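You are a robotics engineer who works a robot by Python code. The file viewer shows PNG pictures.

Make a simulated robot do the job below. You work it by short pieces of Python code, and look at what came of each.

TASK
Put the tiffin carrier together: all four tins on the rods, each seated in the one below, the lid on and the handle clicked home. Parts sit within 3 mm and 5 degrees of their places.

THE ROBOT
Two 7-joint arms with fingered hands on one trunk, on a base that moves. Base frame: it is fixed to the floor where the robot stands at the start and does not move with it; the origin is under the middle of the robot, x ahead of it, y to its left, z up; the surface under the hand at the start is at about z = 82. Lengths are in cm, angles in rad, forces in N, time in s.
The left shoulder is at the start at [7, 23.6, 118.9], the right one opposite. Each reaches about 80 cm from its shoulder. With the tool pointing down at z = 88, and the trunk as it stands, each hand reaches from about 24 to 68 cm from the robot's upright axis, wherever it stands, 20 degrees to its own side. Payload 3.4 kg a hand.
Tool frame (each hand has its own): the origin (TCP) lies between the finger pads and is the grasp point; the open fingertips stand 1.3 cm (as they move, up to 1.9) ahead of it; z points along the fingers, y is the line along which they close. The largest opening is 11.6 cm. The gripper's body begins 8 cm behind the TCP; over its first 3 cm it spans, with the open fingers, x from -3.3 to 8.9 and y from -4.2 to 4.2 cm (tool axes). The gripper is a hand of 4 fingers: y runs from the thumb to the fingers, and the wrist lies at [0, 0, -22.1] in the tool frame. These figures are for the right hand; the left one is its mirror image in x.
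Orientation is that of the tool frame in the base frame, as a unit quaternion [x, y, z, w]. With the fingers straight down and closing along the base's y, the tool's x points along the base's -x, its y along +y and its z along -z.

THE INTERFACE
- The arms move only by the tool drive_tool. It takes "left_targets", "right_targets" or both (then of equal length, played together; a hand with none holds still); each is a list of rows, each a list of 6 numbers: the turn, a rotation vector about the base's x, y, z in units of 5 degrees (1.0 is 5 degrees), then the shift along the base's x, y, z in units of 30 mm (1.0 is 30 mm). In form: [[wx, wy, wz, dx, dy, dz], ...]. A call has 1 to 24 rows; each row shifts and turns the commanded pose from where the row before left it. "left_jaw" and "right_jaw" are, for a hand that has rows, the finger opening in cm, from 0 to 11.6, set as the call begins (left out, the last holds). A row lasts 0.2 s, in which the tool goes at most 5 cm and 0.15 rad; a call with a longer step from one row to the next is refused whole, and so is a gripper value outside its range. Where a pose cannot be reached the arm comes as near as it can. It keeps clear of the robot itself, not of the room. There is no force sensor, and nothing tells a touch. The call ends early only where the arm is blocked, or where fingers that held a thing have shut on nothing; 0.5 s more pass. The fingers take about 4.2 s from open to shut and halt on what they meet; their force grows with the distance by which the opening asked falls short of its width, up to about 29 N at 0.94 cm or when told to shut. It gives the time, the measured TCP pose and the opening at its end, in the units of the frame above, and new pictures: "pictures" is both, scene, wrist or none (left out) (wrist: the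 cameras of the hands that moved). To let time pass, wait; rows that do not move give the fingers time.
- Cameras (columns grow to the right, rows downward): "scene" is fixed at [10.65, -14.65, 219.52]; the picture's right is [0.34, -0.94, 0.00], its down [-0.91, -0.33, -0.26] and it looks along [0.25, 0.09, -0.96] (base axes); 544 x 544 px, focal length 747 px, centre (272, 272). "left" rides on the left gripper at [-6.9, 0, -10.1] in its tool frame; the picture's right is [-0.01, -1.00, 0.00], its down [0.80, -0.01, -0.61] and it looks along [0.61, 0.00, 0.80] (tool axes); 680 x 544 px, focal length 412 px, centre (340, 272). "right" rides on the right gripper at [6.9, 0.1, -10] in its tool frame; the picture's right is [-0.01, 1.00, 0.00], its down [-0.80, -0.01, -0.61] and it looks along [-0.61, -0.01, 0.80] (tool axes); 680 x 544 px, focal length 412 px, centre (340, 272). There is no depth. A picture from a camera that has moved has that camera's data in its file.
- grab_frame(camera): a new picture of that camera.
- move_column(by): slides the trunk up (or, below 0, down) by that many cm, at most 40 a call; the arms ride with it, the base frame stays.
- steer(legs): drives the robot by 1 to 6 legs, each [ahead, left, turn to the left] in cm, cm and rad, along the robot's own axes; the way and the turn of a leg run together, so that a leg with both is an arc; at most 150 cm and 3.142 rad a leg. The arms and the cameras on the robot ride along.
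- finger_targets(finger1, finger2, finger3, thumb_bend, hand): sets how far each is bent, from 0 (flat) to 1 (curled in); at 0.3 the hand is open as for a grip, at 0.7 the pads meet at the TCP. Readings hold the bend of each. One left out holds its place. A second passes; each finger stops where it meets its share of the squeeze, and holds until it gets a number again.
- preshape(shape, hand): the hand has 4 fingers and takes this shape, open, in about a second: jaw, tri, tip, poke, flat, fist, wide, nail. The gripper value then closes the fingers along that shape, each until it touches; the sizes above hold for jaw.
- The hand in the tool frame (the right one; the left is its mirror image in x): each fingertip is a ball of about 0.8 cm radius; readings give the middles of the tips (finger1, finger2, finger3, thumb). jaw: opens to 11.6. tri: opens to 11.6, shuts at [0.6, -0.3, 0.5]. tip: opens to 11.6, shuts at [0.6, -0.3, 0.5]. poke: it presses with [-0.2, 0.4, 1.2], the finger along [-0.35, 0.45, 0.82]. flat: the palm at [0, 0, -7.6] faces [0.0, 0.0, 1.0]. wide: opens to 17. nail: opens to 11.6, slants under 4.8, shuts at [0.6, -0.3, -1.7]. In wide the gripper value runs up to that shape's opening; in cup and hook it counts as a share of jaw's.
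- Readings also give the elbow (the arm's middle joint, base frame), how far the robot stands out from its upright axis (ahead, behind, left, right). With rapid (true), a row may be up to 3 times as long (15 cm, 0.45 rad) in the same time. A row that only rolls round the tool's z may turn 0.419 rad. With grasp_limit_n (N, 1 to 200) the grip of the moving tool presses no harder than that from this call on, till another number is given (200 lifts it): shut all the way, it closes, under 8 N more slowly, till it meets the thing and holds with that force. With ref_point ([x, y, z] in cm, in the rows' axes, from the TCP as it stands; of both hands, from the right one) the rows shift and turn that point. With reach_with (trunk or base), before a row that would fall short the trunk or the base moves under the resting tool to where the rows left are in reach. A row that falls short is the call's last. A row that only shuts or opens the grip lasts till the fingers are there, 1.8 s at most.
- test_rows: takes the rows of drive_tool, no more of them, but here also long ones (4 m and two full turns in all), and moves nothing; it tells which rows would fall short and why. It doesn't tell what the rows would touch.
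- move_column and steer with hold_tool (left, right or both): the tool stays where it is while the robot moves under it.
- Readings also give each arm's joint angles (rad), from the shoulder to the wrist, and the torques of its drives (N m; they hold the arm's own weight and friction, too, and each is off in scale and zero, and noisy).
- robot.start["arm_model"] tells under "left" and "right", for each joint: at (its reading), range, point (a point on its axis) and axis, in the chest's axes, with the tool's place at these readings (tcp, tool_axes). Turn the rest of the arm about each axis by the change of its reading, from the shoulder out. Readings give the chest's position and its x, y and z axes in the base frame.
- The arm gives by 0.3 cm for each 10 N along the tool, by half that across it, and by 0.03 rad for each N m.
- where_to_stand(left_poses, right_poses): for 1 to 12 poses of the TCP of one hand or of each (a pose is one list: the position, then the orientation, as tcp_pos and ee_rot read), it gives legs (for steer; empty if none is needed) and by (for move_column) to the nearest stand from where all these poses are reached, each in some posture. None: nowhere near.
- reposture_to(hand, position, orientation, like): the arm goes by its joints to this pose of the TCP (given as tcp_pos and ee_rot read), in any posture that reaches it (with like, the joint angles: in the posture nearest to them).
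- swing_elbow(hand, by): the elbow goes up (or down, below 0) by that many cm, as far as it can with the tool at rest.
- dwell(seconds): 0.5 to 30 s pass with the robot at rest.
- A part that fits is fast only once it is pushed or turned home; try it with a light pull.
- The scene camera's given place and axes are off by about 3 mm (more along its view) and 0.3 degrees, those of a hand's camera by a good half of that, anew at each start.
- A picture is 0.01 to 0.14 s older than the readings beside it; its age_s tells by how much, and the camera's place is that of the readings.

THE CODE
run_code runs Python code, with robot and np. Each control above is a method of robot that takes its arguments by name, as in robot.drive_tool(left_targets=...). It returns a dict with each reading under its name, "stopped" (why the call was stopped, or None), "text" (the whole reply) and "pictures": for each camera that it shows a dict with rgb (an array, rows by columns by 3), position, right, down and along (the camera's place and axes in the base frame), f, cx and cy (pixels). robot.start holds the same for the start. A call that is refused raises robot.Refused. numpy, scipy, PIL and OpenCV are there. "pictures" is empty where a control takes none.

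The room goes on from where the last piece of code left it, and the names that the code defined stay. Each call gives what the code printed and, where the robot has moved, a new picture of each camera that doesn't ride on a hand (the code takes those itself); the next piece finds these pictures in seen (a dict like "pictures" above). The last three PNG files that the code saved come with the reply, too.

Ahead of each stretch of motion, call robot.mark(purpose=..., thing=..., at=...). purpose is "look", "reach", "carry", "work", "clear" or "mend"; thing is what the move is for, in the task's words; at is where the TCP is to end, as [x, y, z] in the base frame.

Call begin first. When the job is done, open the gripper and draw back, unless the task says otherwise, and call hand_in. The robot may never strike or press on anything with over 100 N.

Request:
begin()

```text
The code runs in /workdir/runs/start0.
t: 0.0
left_tcp_pos: [52.02, 6.49, 107.38]
left_ee_rot: [0.0, 1.0, 0.0, 0.0]
left_grip_width: 11.61
left_shape: jaw
left_bend: [0.3, 0.3, 0.3, 0.3]
left_fingertips: [[-1.96, 6.66, 0.44], [1.88, 6.62, 0.48], [1.89, -6.55, 0.46], [-1.98, -6.56, 0.49]]
left_joint angles: [1.6, 0.312, -1.269, 1.319, -1.623, 1.878, -0.567]
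left_joint torques: [18.76, -0.21, 8.82, -0.19, 0.01, -0.03, 0.01]
left_elbow: [33.89, 29.29, 120.53]
right_tcp_pos: [41.25, -25.6, 114.81]
right_ee_rot: [0.0, 1.0, 0.0, 0.0]
right_grip_width: 11.59
right_shape: jaw
right_bend: [0.3, 0.3, 0.3, 0.3]
right_fingertips: [[1.83, 6.61, 0.52], [-1.91, 6.63, 0.51], [-1.93, -6.65, 0.51], [1.87, -6.61, 0.39]]
right_joint angles: [-0.363, 2.281, 0.688, 1.892, 2.257, -1.543, -0.887]
right_joint torques: [7.65, 4.22, 4.7, -3.44, 0.0, -0.05, 0.02]
right_elbow: [15.87, -43.1, 136.21]
trunk travel left (down, up): [-69.6, 24.4]
robot x, y, heading: [-0.3, 0.01, 0.002]
stands out: [61.7, 26.3, 36.6, 51.0]
chest position: [0.33, -0.04, 118.93]
chest axes: [[1.0, 0.0, -0.0028], [0.0, 1.0, 0.0008], [0.0028, -0.0008, 1.0]]
at 0 s; pictures: scene
```

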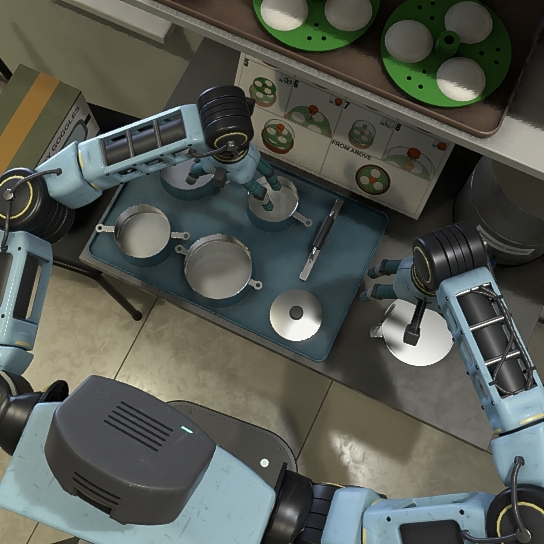

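```python
from PIL import Image
import cv2
print(robot.start.keys())
print(robot.start['arm_model'])
P={}
for c in ['scene','left','right']:
    r=robot.grab_frame(camera=c)
    print(r.keys())
    P[c]=r['pictures'][c]
    print({k:v for k,v in P[c].items() if k!='rgb'})
def save(p,name,box=None,s=1):
    im=Image.fromarray(np.array(p['rgb'],dtype=np.uint8))
    if box: im=im.crop(box)
    im=im.resize((int(im.width*s),int(im.height*s)),Image.LANCZOS)
    im.save(name)
save(P['scene'],'s.png',(70,110,490,400),3.4)
save(P['left'],'l.png',None,1.7)
save(P['right'],'r.png',None,1.7)
```

```text
dict_keys(['stopped', 'text', 't', 'left_tcp_pos', 'left_ee_rot', 'left_grip_width', 'left_shape', 'left_bend', 'left_fingertips', 'left_joint angles', 'left_joint torques', 'left_elbow', 'right_tcp_pos', 'right_ee_rot', 'right_grip_width', 'right_shape', 'right_bend', 'right_fingertips', 'right_joint angles', 'right_joint torques', 'right_elbow', 'trunk travel left (down, up)', 'robot x, y, heading', 'stands out', 'chest position', 'chest axes', 'pictures', 'arm_model'])
{'left': {'at': [1.60082, 0.31294, -1.26903, 1.31982, -1.62316, 1.87797, -0.5681], 'range': [[-1.15192, 2.96706], [-0.40143, 2.56563], [-2.56563, 2.56563], [0.03491, 2.51327], [-2.86234, 2.86234], [-2.00713, 2.00713], [-3.00197, 3.00197]], 'point': [[6.66, 17.01, 0.01], [6.66, 23.7, 0.01], [14.47, 26.23, 0.26], [33.49, 29.52, 1.74], [40.89, 23.22, 4.57], [51.45, 6.64, 10.87], [51.47, 6.64, 5.37]], 'axis': [[0.0, -1.0, 0.0008], [-0.0328, 0.0008, 0.9995], [-0.9509, -0.3079, -0.0309], [0.1227, -0.2834, -0.9511], [-0.5114, 0.8033, -0.3054], [0.8429, 0.538, 0.0035], [-0.0047, 0.0008, 1.0]], 'slides': [False, False, False, False, False, False, False], 'tcp': [51.55, 6.62, -11.27], 'tool_axes': [[-1.0, 0.0, -0.0047], [0.0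, 1.0, -0.0008], [0.0047, -0.0008, -1.0]]}, 'right': {'at': [-0.36303, 2.28167, 0.68731, 1.89159, 2.25601, -1.5427, -0.88593], 'range': [[-1.15192, 2.96706], [-0.40143, 2.56563], [-2.56563, 2.56563], [0.03491, 2.51327], [-2.86234, 2.86234], [-2.00713, 2.00713], [-3.00197, 3.00197]], 'point': [[6.66, -16.83, 0.04], [6.66, -23.52, 0.05], [8.55, -29.73, 5.06], [15.52, -43.04, 17.27], [24.47, -38.59, 18.85], [40.46, -25.55, 18.34], [40.49, -25.56, 12.84]], 'axis': [[0.0, -1.0, 0.0008], [-0.9358, 0.0003, 0.3525], [0.23, -0.7573, 0.6112], [-0.3872, 0.505, 0.7714], [0.7748, 0.6318, -0.0247], [0.632, -0.7749, 0.0042], [0.0053, -0.0011, -1.0]], 'slides': [False, False, False, False, False, False, False], 'tcp': [40.58, -25.58, -3.8], 'tool_axes': [[-1.0, 0.0006, -0.0053], [0.0006, 1.0, -0.0011], [0.0053, -0.0011, -1.0]]}}
dict_keys(['stopped', 'text', 'taken', 'pictures'])
{'position': array([ 10.65, -14.65, 219.52]), 'right': array([ 0.3388, -0.9409,  0.    ]), 'down': array([-0.9075, -0.3268, -0.264 ]), 'along': array([ 0.2483,  0.0894, -0.9645]), 'f': 747.3, 'cx': 272.0, 'cy': 272.0, 'age_s': 0.041}
dict_keys(['stopped', 'text', 'taken', 'pictures'])
{'position': array([ 59.09,   6.54, 117.33]), 'right': array([ 0.0084, -1.    , -0.001 ]), 'down': array([-0.7936, -0.0072,  0.6084]), 'along': array([-0.6084, -0.0044, -0.7936]), 'f': 412.0, 'cx': 340.0, 'cy': 272.0, 'age_s': 0.021}
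dict_keys(['stopped', 'text', 'taken', 'pictures'])
{'position': array([ 34.39, -25.77, 124.76]), 'right': array([1.e-02, 1.e+00, 3.e-04]), 'down': array([ 0.7953, -0.0081,  0.6061]), 'along': array([ 0.6061, -0.0057, -0.7953]), 'f': 412.0, 'cx': 340.0, 'cy': 272.0, 'age_s': 0.04}
at 0 s; pictures: s.png, l.png, r.png
```

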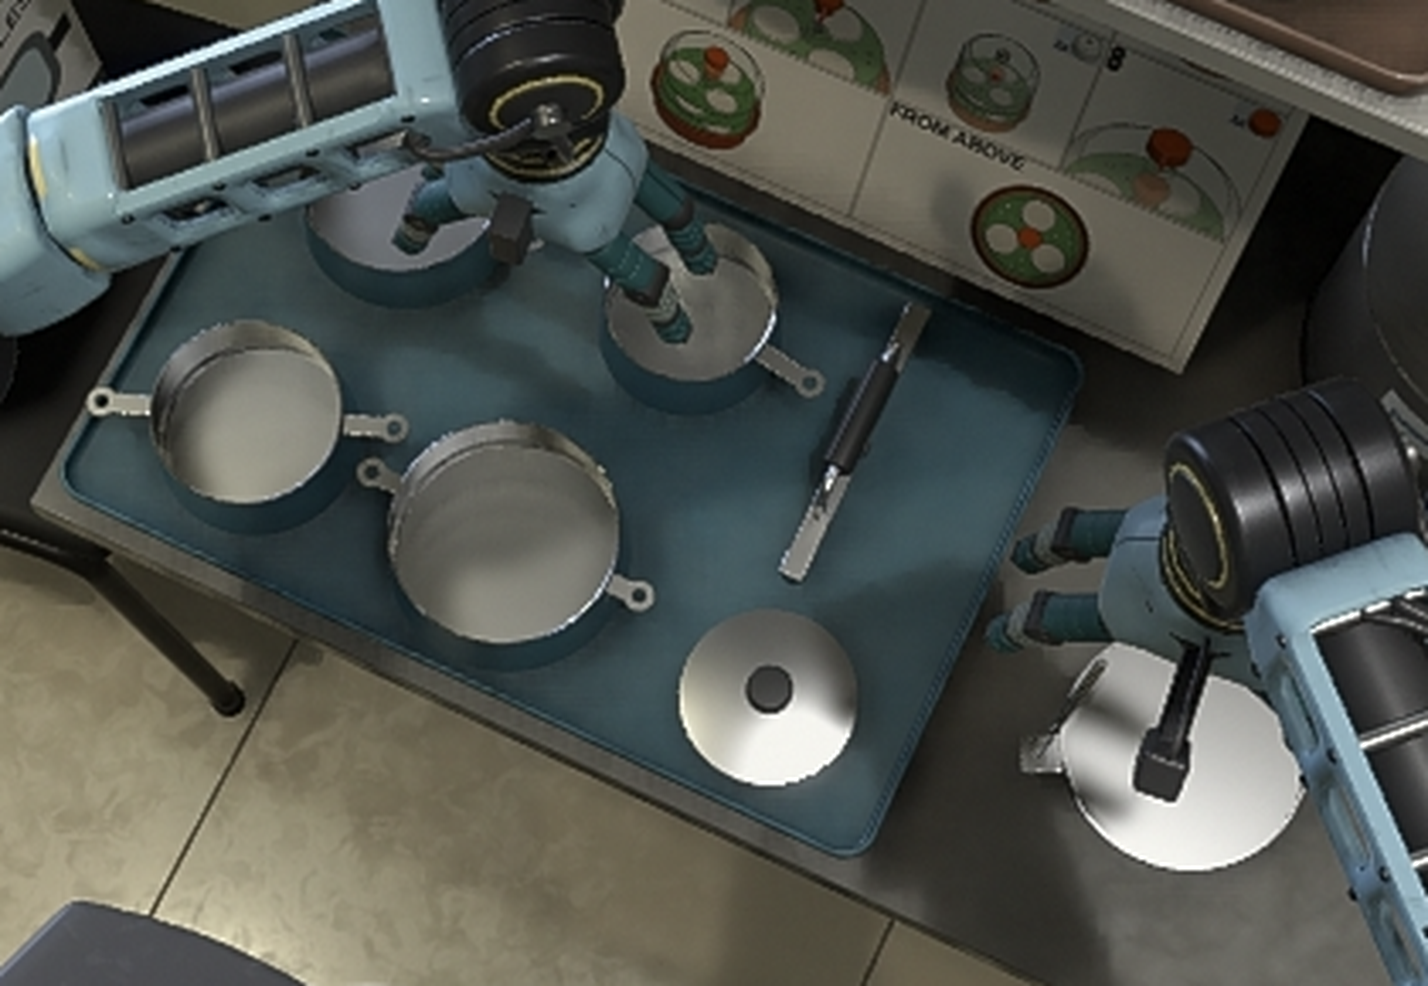

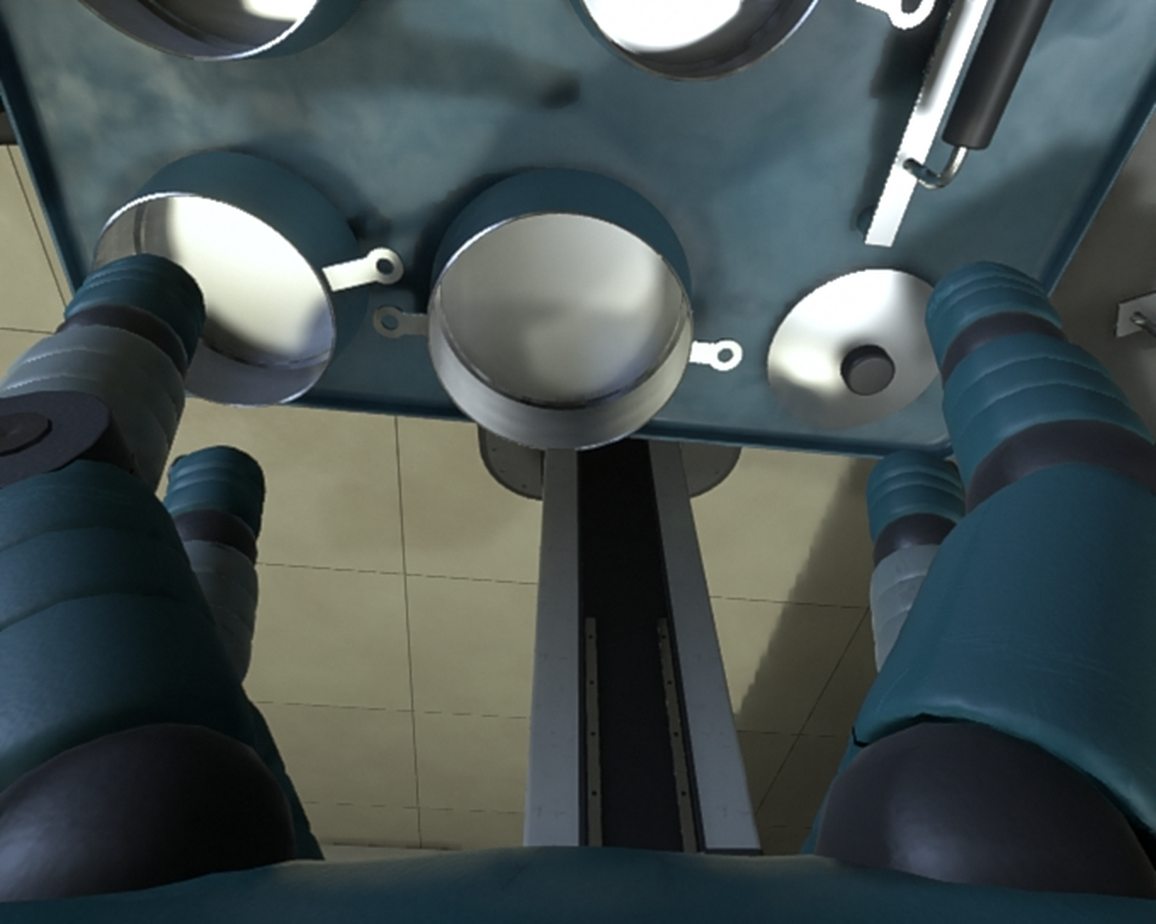

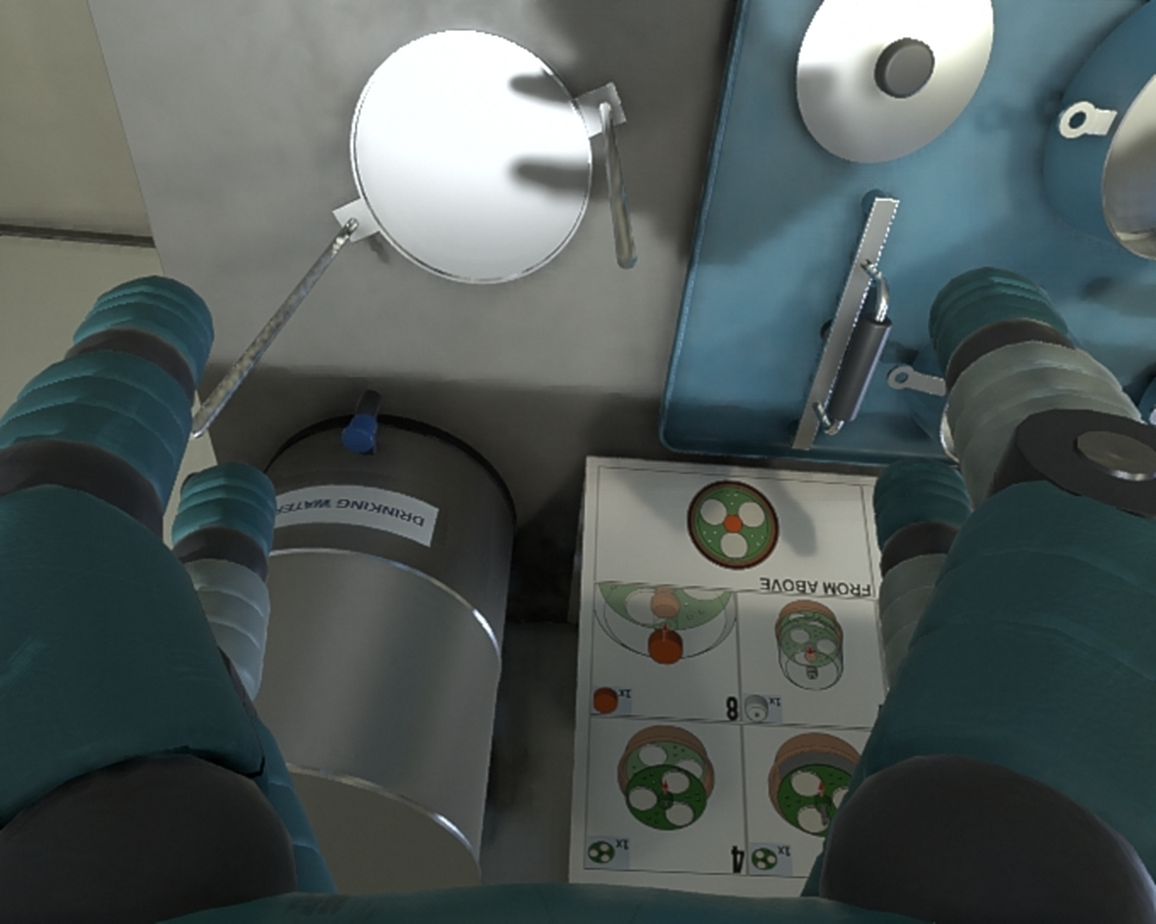

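```python
from scipy.spatial.transform import Rotation as Rot
from scipy.optimize import least_squares
from PIL import ImageDraw
def grab(c,n=6):
    ps=[robot.grab_frame(camera=c)['pictures'][c] for _ in range(n)]
    p=dict(ps[0]); p['rgb']=np.mean([np.array(q['rgb'],float) for q in ps],0)
    return p
def ray(p,u,v):
    d=p['along']+p['right']*(u-p['cx'])/p['f']+p['down']*(v-p['cy'])/p['f']
    return d/np.linalg.norm(d)
def atz(p,u,v,z):
    d=ray(p,u,v); return p['position']+d*(z-p['position'][2])/d[2]
def proj(p,X):
    X=np.array(X,float)-p['position']; z=X@p['along']
    return np.stack([p['cx']+p['f']*(X@p['right'])/z,p['cy']+p['f']*(X@p['down'])/z],-1)
def tri(obs):
    A=np.zeros((3,3));b=np.zeros(3)
    for p,u,v in obs:
        d=ray(p,u,v);M=np.eye(3)-np.outer(d,d);A+=M;b+=M@p['position']
    X=np.linalg.solve(A,b)
    return X,[np.round(proj(p,X)-[u,v],2) for p,u,v in obs]
def zoom(p,name,box,s,pts=None,gamma=1.0,step=10,curves=None):
    a=np.clip(np.array(p['rgb'],float)/255,0,1)**gamma*255
    im=Image.fromarray(a.astype(np.uint8)).crop(box)
    im=im.resize((int(im.width*s),int(im.height*s)),Image.BICUBIC)
    d=ImageDraw.Draw(im)
    for u in range((box[0]//step+1)*step,box[2],step):
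        d.line([((u-box[0])*s,0),((u-box[0])*s,8)],fill='yellow'); d.text(((u-box[0])*s-8,9),str(u),fill='yellow')
    for v in range((box[1]//step+1)*step,box[3],step):
        d.line([(0,(v-box[1])*s),(8,(v-box[1])*s)],fill='yellow'); d.text((10,(v-box[1])*s-5),str(v),fill='yellow')
    if pts is not None:
        for u,v in pts:
            x,y=(u-box[0])*s,(v-box[1])*s
            d.line([(x-5,y),(x+5,y)],fill='red');d.line([(x,y-5),(x,y+5)],fill='red')
    if curves is not None:
        for c in curves:
            for u,v in c:
                x,y=(u-box[0])*s,(v-box[1])*s
                d.ellipse([x-1,y-1,x+1,y+1],fill='red')
    if name: im.save(name)
    return im
np.set_printoptions(precision=3,suppress=True)
S0=grab('scene');L0=grab('left');R0=grab('right')
zoom(S0,'a.png',(85,190,275,320),7,gamma=.8)
zoom(S0,'b.png',(240,170,470,380),6,gamma=.8)
zoom(R0,'c.png',(100,0,400,280),4.5,step=20)
```

```text
at 0 s; pictures: a.png, b.png, c.png
```

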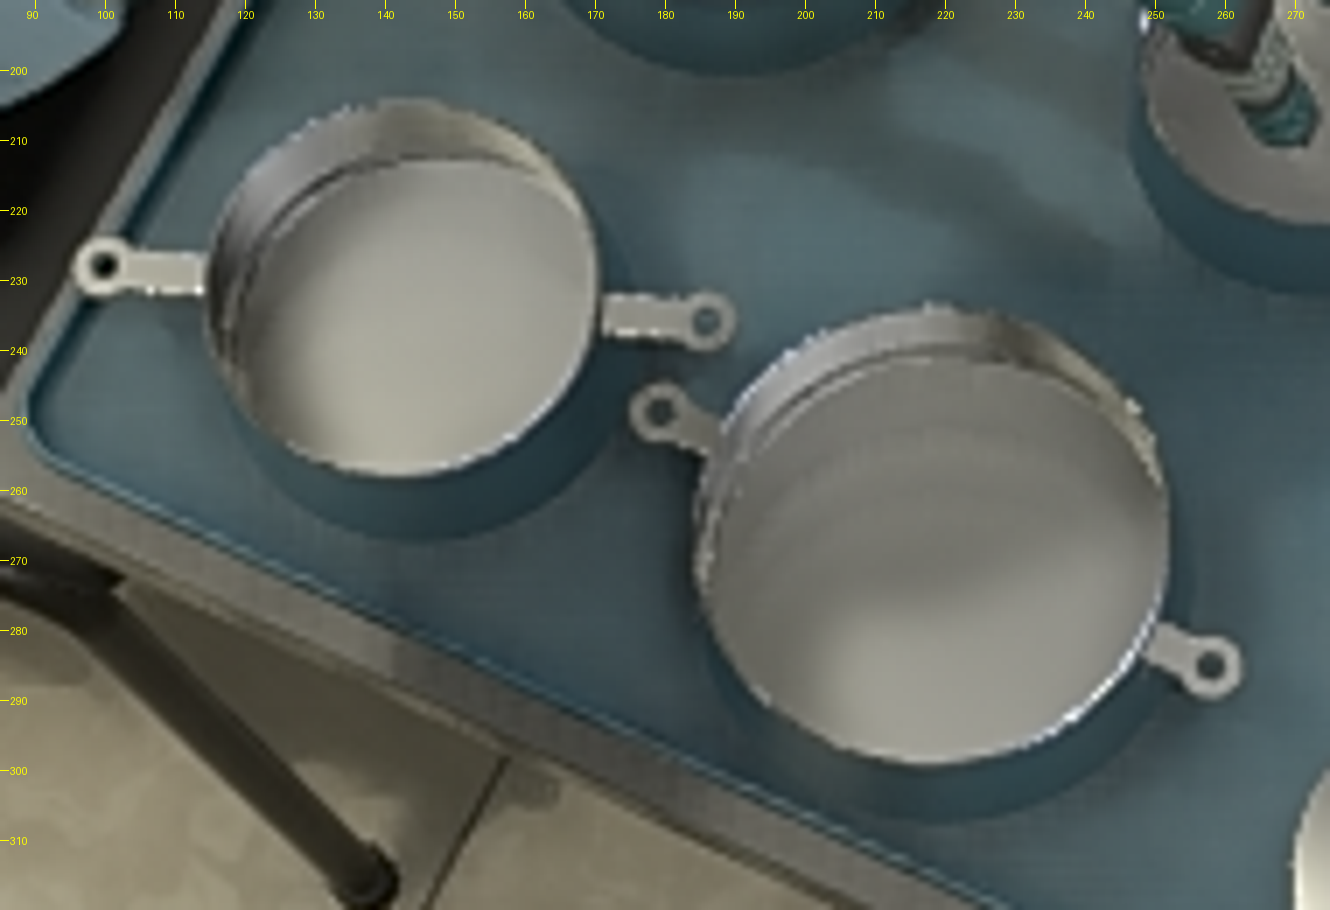

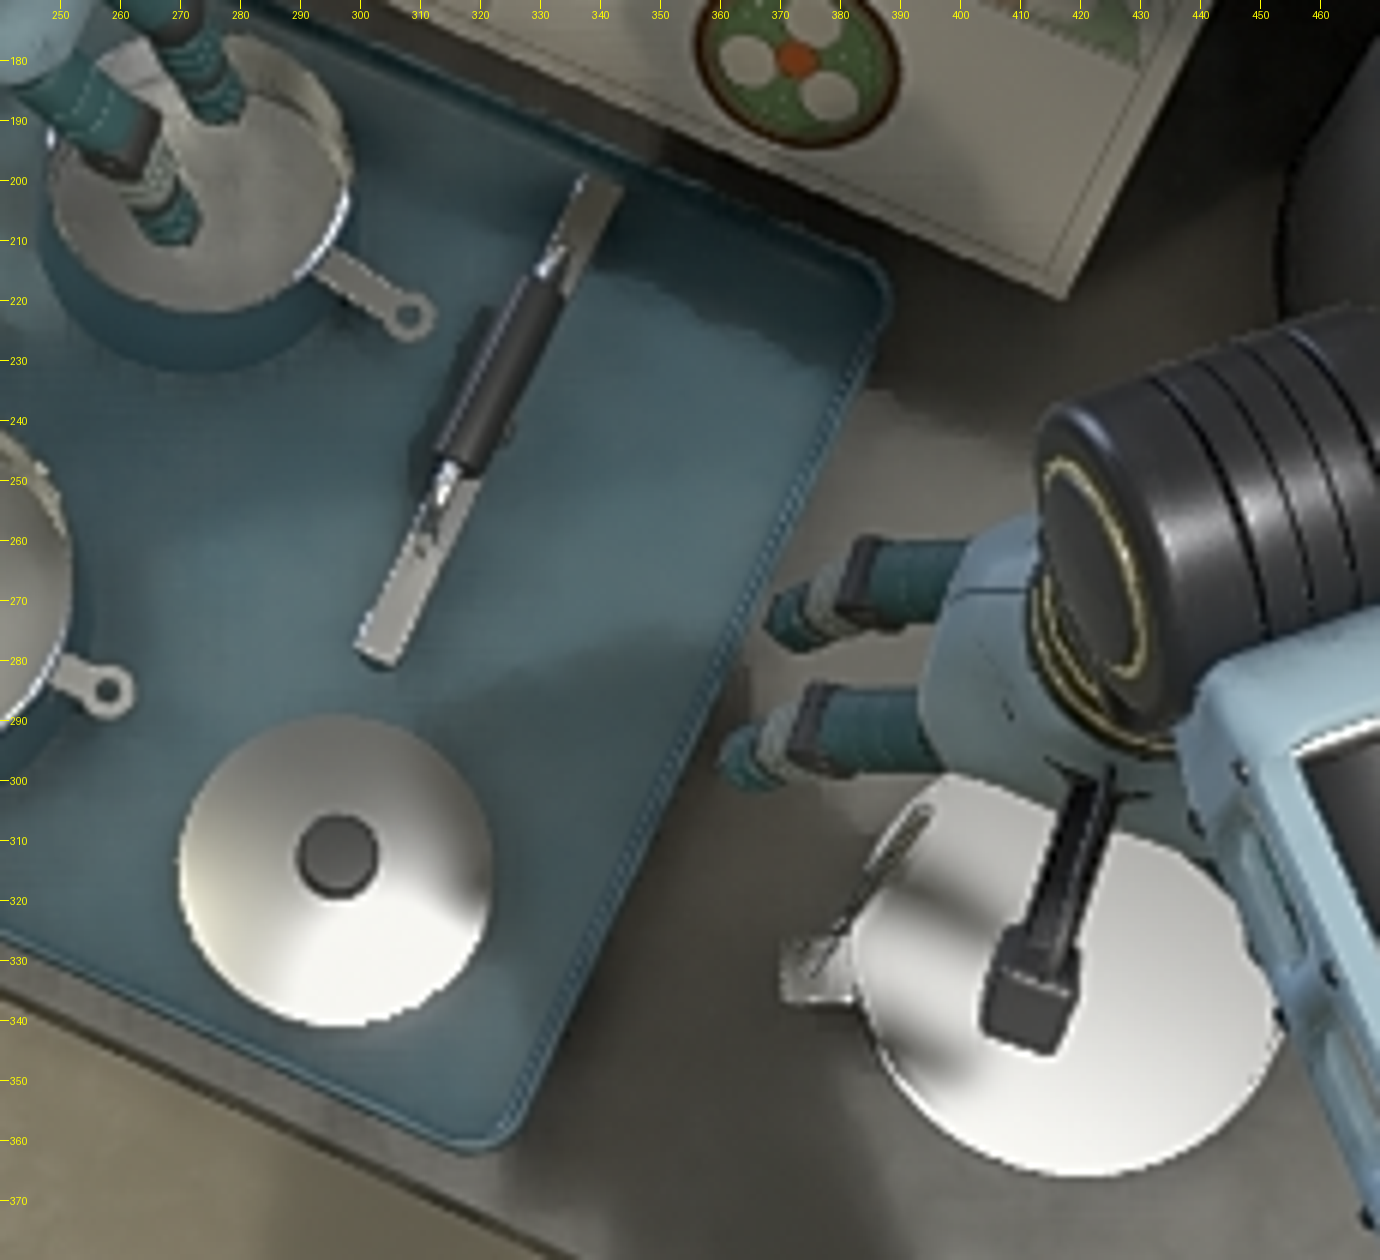

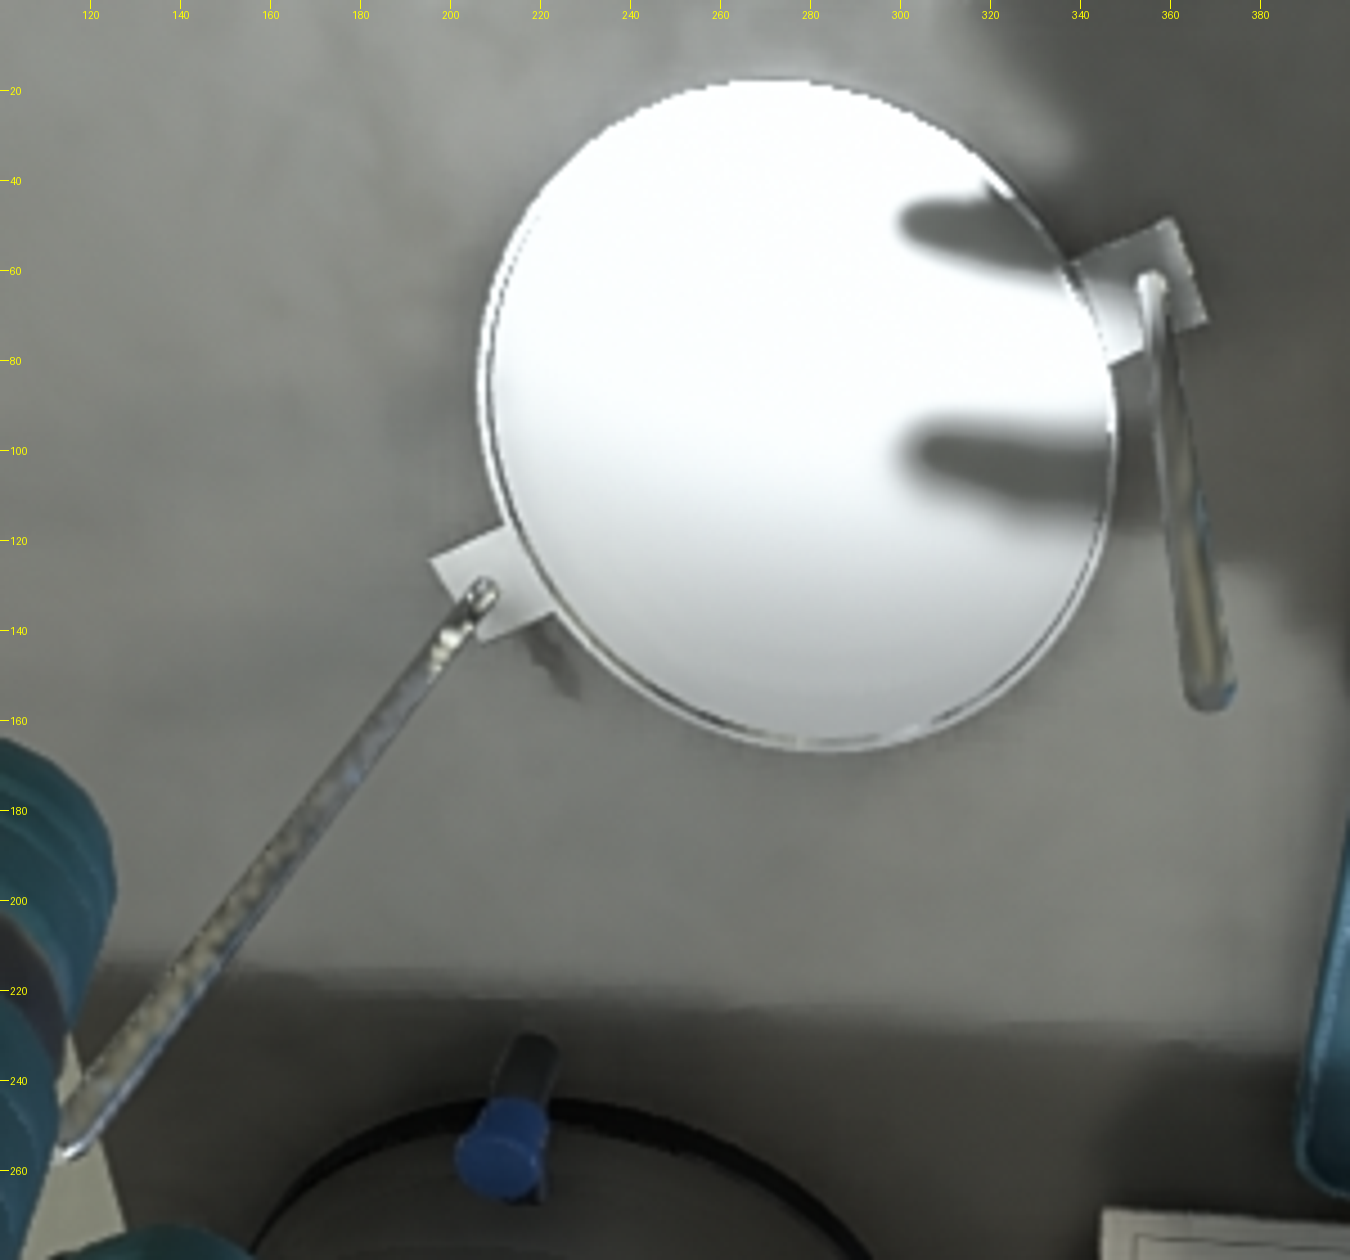

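```python
zoom(L0,'a.png',(40,70,450,280),3.5,gamma=.8,step=20)
zoom(L0,'b.png',(420,0,680,270),5,gamma=.8,step=20)
zoom(R0,'c.png',(440,0,680,280),5,step=20,gamma=.8)
```

```text
at 0 s; pictures: a.png, b.png, c.png
```

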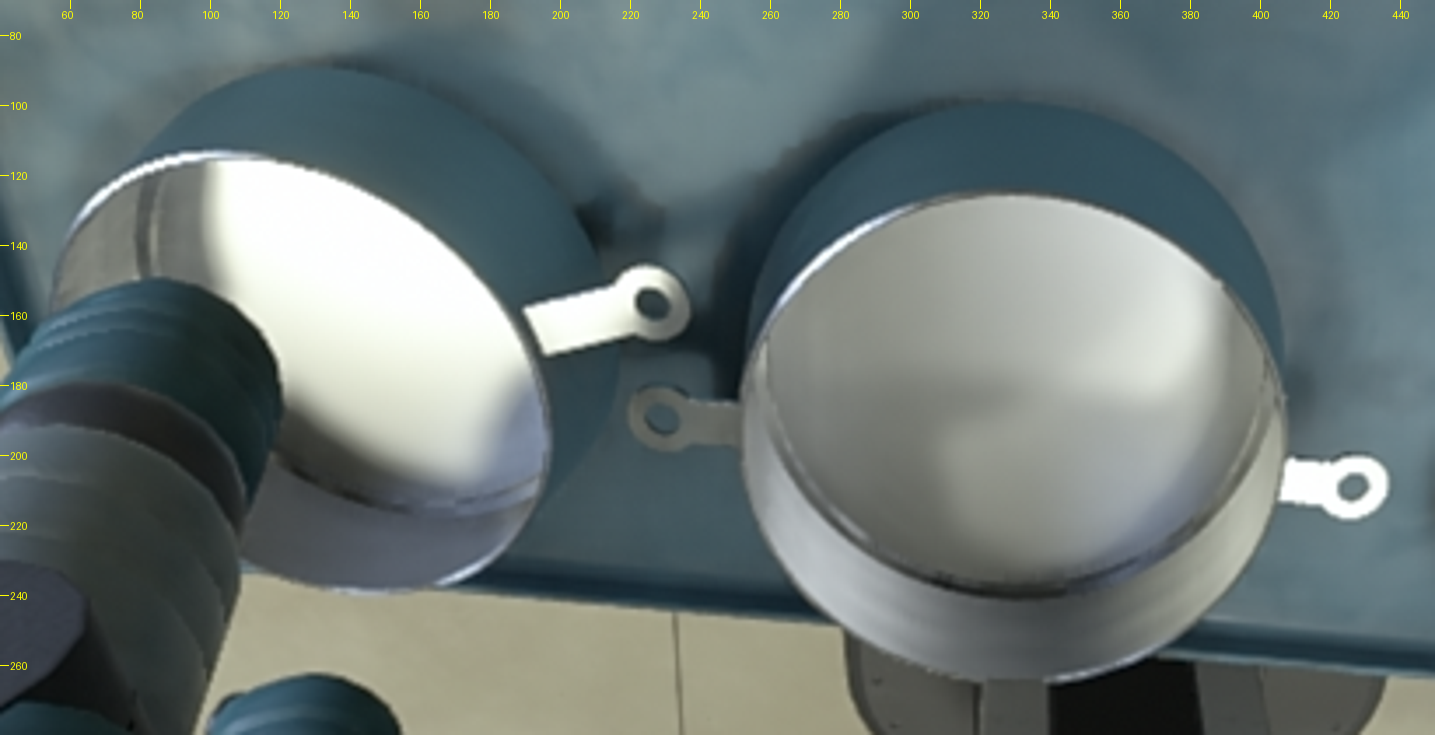

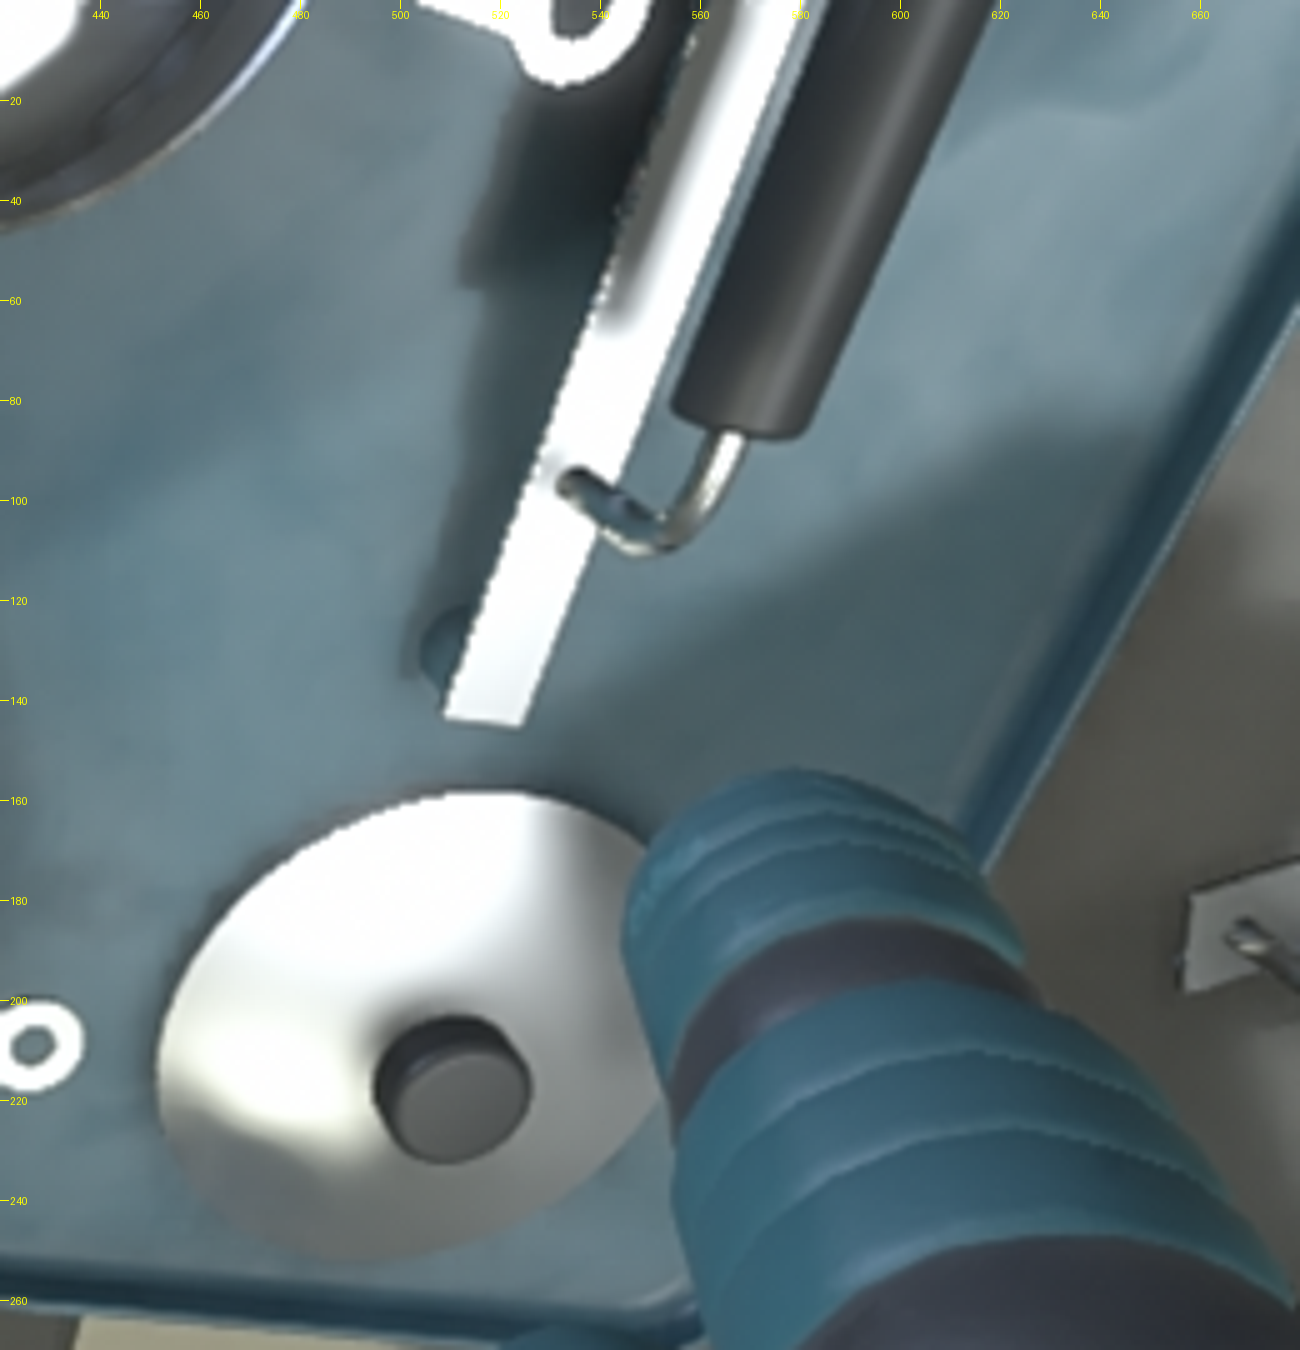

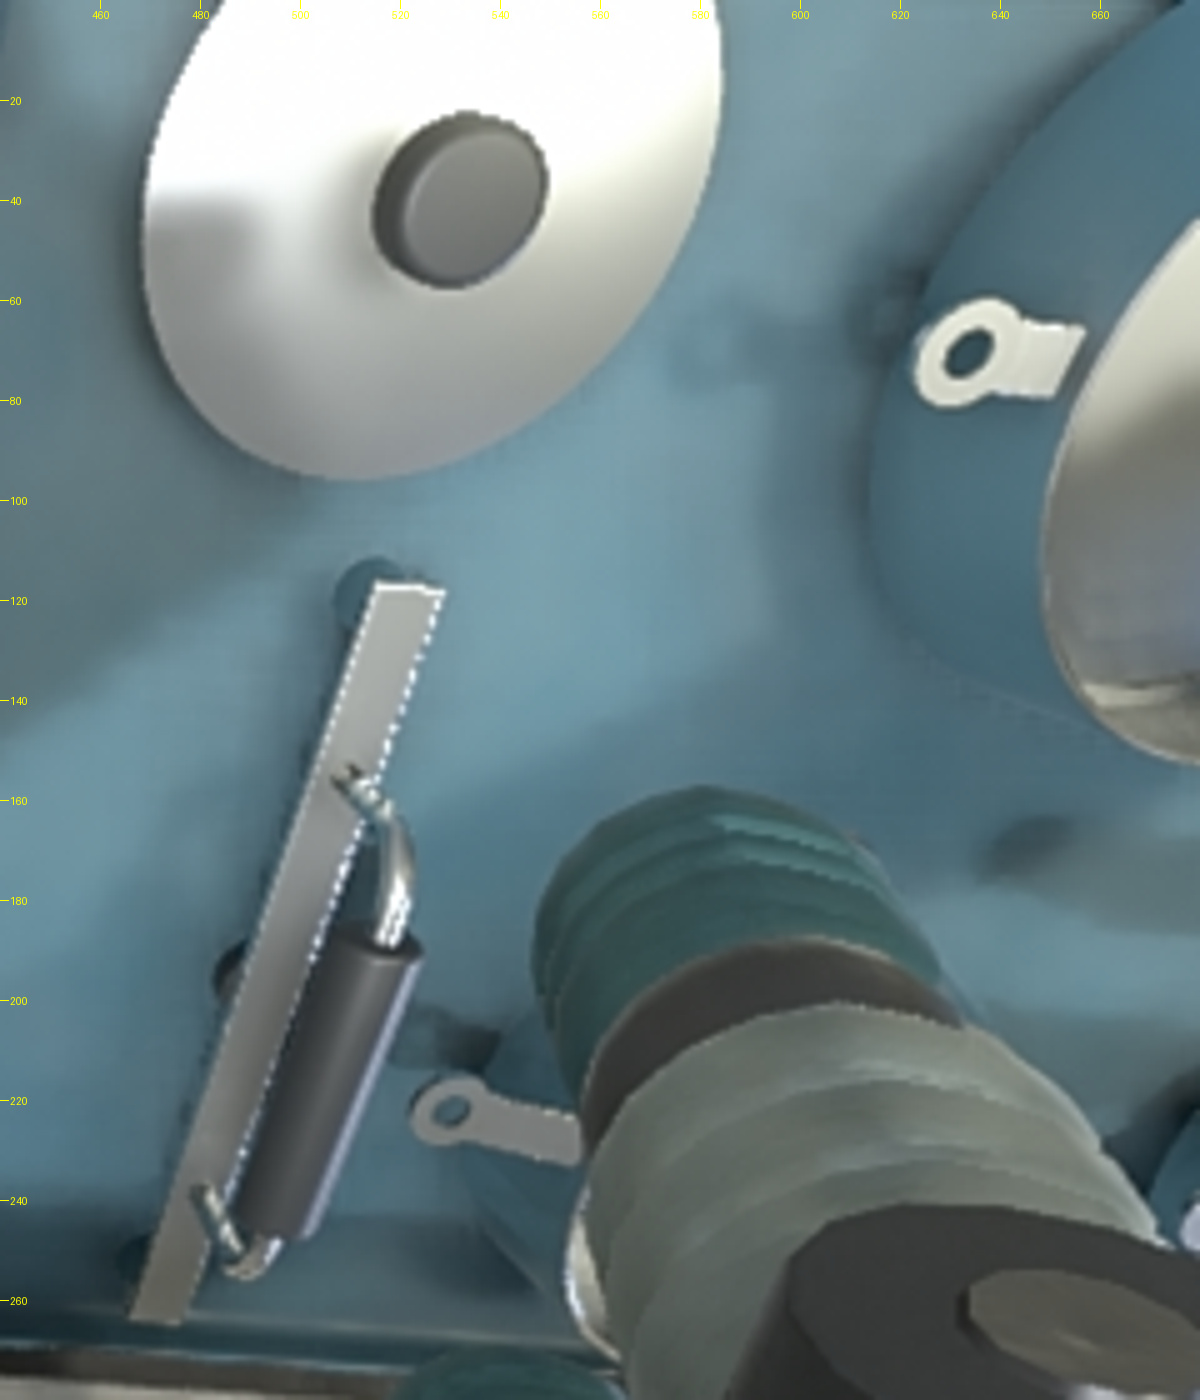

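```python
M={
'A_l':[(S0,179.4,248.9),(L0,228.9,189.4)],
'A_r':[(S0,257.9,285.1),(L0,426.6,208.9),(R0,633.8,70.6)],
'C_r':[(S0,185.9,235.9),(L0,226.3,156.3)],
'D_r':[(S0,308.2,222.5),(R0,530.2,222),(L0,535.6,2)],
'rod1b':[(R0,356,63.3),(L0,668.6,187),(S0,375.3,331.7)],
'rod1t':[(R0,368.7,153.3),(S0,394.2,305.3)],
'knob':[(S0,240+339/6,170+852/6),(L0,420+461/5,1106/5),(R0,440+474/5,204/5)],
'bar_n_l':[(S0,240+354/6,170+647/6),(L0,420+444/5,717/5),(R0,440+445/5,591/5)],
'bar_n_r':[(S0,240+394/6,170+666/6),(L0,420+522/5,726/5),(R0,440+376/5,582/5)],
'bar_f_l':[(S0,240+585/6,170+170/6),(R0,440+180/5,1325/5)],
'bar_f_r':[(S0,240+625/6,170+188/6),(R0,440+129/5,1320/5)],
'gripn':[(S0,240+452/6,170+463/6),(L0,420+735/5,425/5),(R0,440+390/5,942/5)],
'tab1a':[(R0,100+1172/4.5,217/4.5),(S0,240+782/6,170+1002/6),(L0,420+1184/5,993/5)],
'tab1b':[(R0,100+1209/4.5,321/4.5),(S0,240+780/6,170+941/6),(L0,420+1191/5,896/5)],
}
for k,o in M.items(): print(k,*tri(o))
print('rod2b',atz(R0,207.6,131.6,82.3))
for z in [100,101,102,103,104,105]: print(z,atz(R0,116,254,z),atz(R0,368.7,153.3,z))
```

```text
A_l [43.468 15.682 85.658] [array([-0.41, -0.15]), array([ 1.05, -0.  ])]
A_r [42.044 -0.796 86.312] [array([ 1.06, -1.42]), array([-1.61,  0.86]), array([ 0.32, -3.2 ])]
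C_r [46.295 15.493 85.522] [array([-0.34, -0.12]), array([0.93, 0.01])]
D_r [56.739 -5.618 86.489] [array([ 1.64, -1.84]), array([ 1.05, -2.45]), array([-2.46,  3.2 ])]
rod1b [ 42.099 -24.21   81.808] [array([ 1.23, -2.64]), array([-2.06,  0.75]), array([ 1.76, -1.21])]
rod1t [ 41.942 -24.179 104.577] [array([ 4.48, -5.97]), array([ 1.95, -1.19])]
knob [39.988 -9.134 84.693] [array([ 1.26, -1.13]), array([-1.81,  0.56]), array([ 0.63, -2.75])]
bar_n_l [46.726 -7.403 83.608] [array([ 1.7 , -1.73]), array([-2.39,  1.39]), array([ 0.85, -3.19])]
bar_n_r [46.569 -8.773 83.559] [array([ 1.63, -1.68]), array([-2.31,  1.37]), array([ 0.77, -3.06])]
bar_f_l [63.869 -9.285 84.426] [array([ 1.88, -0.99]), array([ 2.58, -2.38])]
bar_f_r [ 63.572 -10.667  84.68 ] [array([ 1.67, -0.81]), array([ 2.29, -2.04])]
gripn [52.19  -8.536 87.8  ] [array([ 1.76, -1.84]), array([-3.19,  2.83]), array([ 0.85, -2.58])]
tab1a [ 40.85  -23.739  81.707] [array([ 2.05, -2.76]), array([ 2.21, -1.05]), array([-2.21,  0.6 ])]
tab1b [ 42.774 -23.     81.624] [array([ 1.06, -3.38]), array([ 1.87, -1.64]), array([-2.29,  0.91])]
rod2b [ 48.454 -39.513  82.3  ]
100 [ 51.438 -42.309 100.   ] [ 44.031 -24.078 100.   ]
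101 [ 50.749 -41.641 101.   ] [ 43.642 -24.146 101.   ]
102 [ 50.061 -40.973 102.   ] [ 43.252 -24.214 102.   ]
103 [ 49.372 -40.305 103.   ] [ 42.863 -24.283 103.   ]
104 [ 48.683 -39.637 104.   ] [ 42.474 -24.351 104.   ]
105 [ 47.995 -38.969 105.   ] [ 42.084 -24.419 105.   ]
at 0 s; pictures: none, as the robot has not moved
```

```python
def circ(c,r,n=72):
    t=np.linspace(0,2*np.pi,n,endpoint=False)
    return np.array(c)+r*np.stack([np.cos(t),np.sin(t),0*t],1)
def fitc(obs,x0,fixz=None):
    def f(x):
        z=fixz if fixz is not None else x[2]
        out=[]
        for p,pts in obs:
            for u,v in pts:
                X=atz(p,u,v,z); out.append(np.hypot(X[0]-x[0],X[1]-x[1])-x[3])
        if fixz is not None: out.append(x[2]-fixz)
        return out
    r=least_squares(f,x0); return r.x,np.std(r.fun)
def zp(box,s,pts): return [(box[0]+x/s,box[1]+y/s) for x,y in pts]
A_S=zp((85,190),7,[(695,535),(935,305),(1170,535),(930,765),(770,372),(1100,370),(1095,703),(765,700)])
A_L=zp((40,70),3.5,[(741,420),(1015,190),(1286,420),(1020,683),(820,257),(1215,275),(1210,610),(830,620)])
print('A',fitc([(S0,A_S),(L0,A_L)],[43,7,87,6]),fitc([(L0,A_L)],[43,7,87,6],86.8),fitc([(S0,A_S)],[43,7,87,6],86.8))
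C_S=zp((85,190),7,[(205,290),(400,98),(600,285),(398,478),(265,152),(540,150),(545,417),(258,420)])
C_L=zp((40,70),3.5,[(215,150),(75,220),(400,205),(520,310),(551,440),(500,550),(380,592)])
print('C',fitc([(S0,C_S),(L0,C_L)],[43,23,87,6]),fitc([(L0,C_L)],[43,23,87,6],86.8),fitc([(S0,C_S)],[43,23,87,6],86.8))
D_S=zp((240,170),6,[(48,150),(354,170),(200,313),(305,270),(80,255),(300,58)])
print('D',fitc([(S0,D_S)],[58,2,87,5],86.8))
zoom(S0,'a.png',(140,130,330,250),7,gamma=.7)
zoom(L0,'b.png',(20,0,560,80),2.7,gamma=.7,step=20)
def qyaw(az):  # tool down, tool x at azimuth az (deg)
    return (Rot.from_euler('z',az-180,degrees=True)*Rot.from_quat([0,1,0,0]))
def pose(p,az): return list(map(float,p))+list(map(float,qyaw(az).as_quat()))
poses=[pose([42.7,7.4,85],130),pose([56,20,85],135),pose([44.3,23.5,85],149),pose([58.4,2.5,85],123),pose([45.3,-31.8,85],157.5),pose([45.3,-31.8,114],157.5),pose([40,-9,84],180),pose([55,-9,88],174),pose([45.3,-31.8,112],112.5),pose([56,20,95],135)]
print(robot.where_to_stand(right_poses=poses)['text'])
for uv in [(135,315),(295,440),(170,402),(290,465)]: print(uv,atz(S0,*uv,0),atz(S0,*uv,25))
for uv in [(80,258),(490,455),(205,40),(80,90),(20,65),(100,135)]: print(uv,atz(S0,*uv,81.7),atz(S0,*uv,60))
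```

```text
A (array([42.657,  7.362, 86.45 ,  6.4  ]), np.float64(0.1173329683978318)) (array([42.881,  7.31 , 86.8  ,  6.427]), np.float64(0.02473146708377152)) (array([42.518,  7.354, 86.8  ,  6.279]), np.float64(0.024623373850156668))
C (array([44.328, 23.421, 86.214,  5.384]), np.float64(0.14645664347426834)) (array([44.608, 23.346, 86.8  ,  5.416]), np.float64(0.06962367086018548)) (array([44.12 , 23.143, 86.8  ,  5.312]), np.float64(0.063774798383268))
D (array([58.63 ,  2.349, 86.8  ,  4.835]), np.float64(0.03412850399389226))
legs: [[15.0, 22.5, 0.0]]
by: 0.0
(135, 315) [40.669 39.819  0.   ] [37.25  33.616 25.   ]
(295, 440) [ 22.381 -17.443   0.   ] [ 21.045 -17.125  25.   ]
(170, 402) [20.25  20.323  0.   ] [19.157 16.34  25.   ]
(290, 465) [ 15.345 -18.405   0.   ] [ 14.81  -17.977  25.   ]
(80, 258) [36.253 33.791 81.7  ] [40.284 41.418 60.   ]
(490, 455) [ 27.377 -50.152  81.7  ] [ 30.01  -55.742  60.   ]
(205, 40) [88.678 28.328 81.7  ] [100.964  35.095  60.   ]
(80, 90) [69.175 48.232 81.7  ] [78.39  58.133 60.   ]
(20, 65) [70.243 62.226 81.7  ] [79.626 74.33  60.   ]
(100, 135) [61.302 40.392 81.7  ] [69.278 49.059 60.   ]
at 0 s; pictures: scene, a.png, b.png
```

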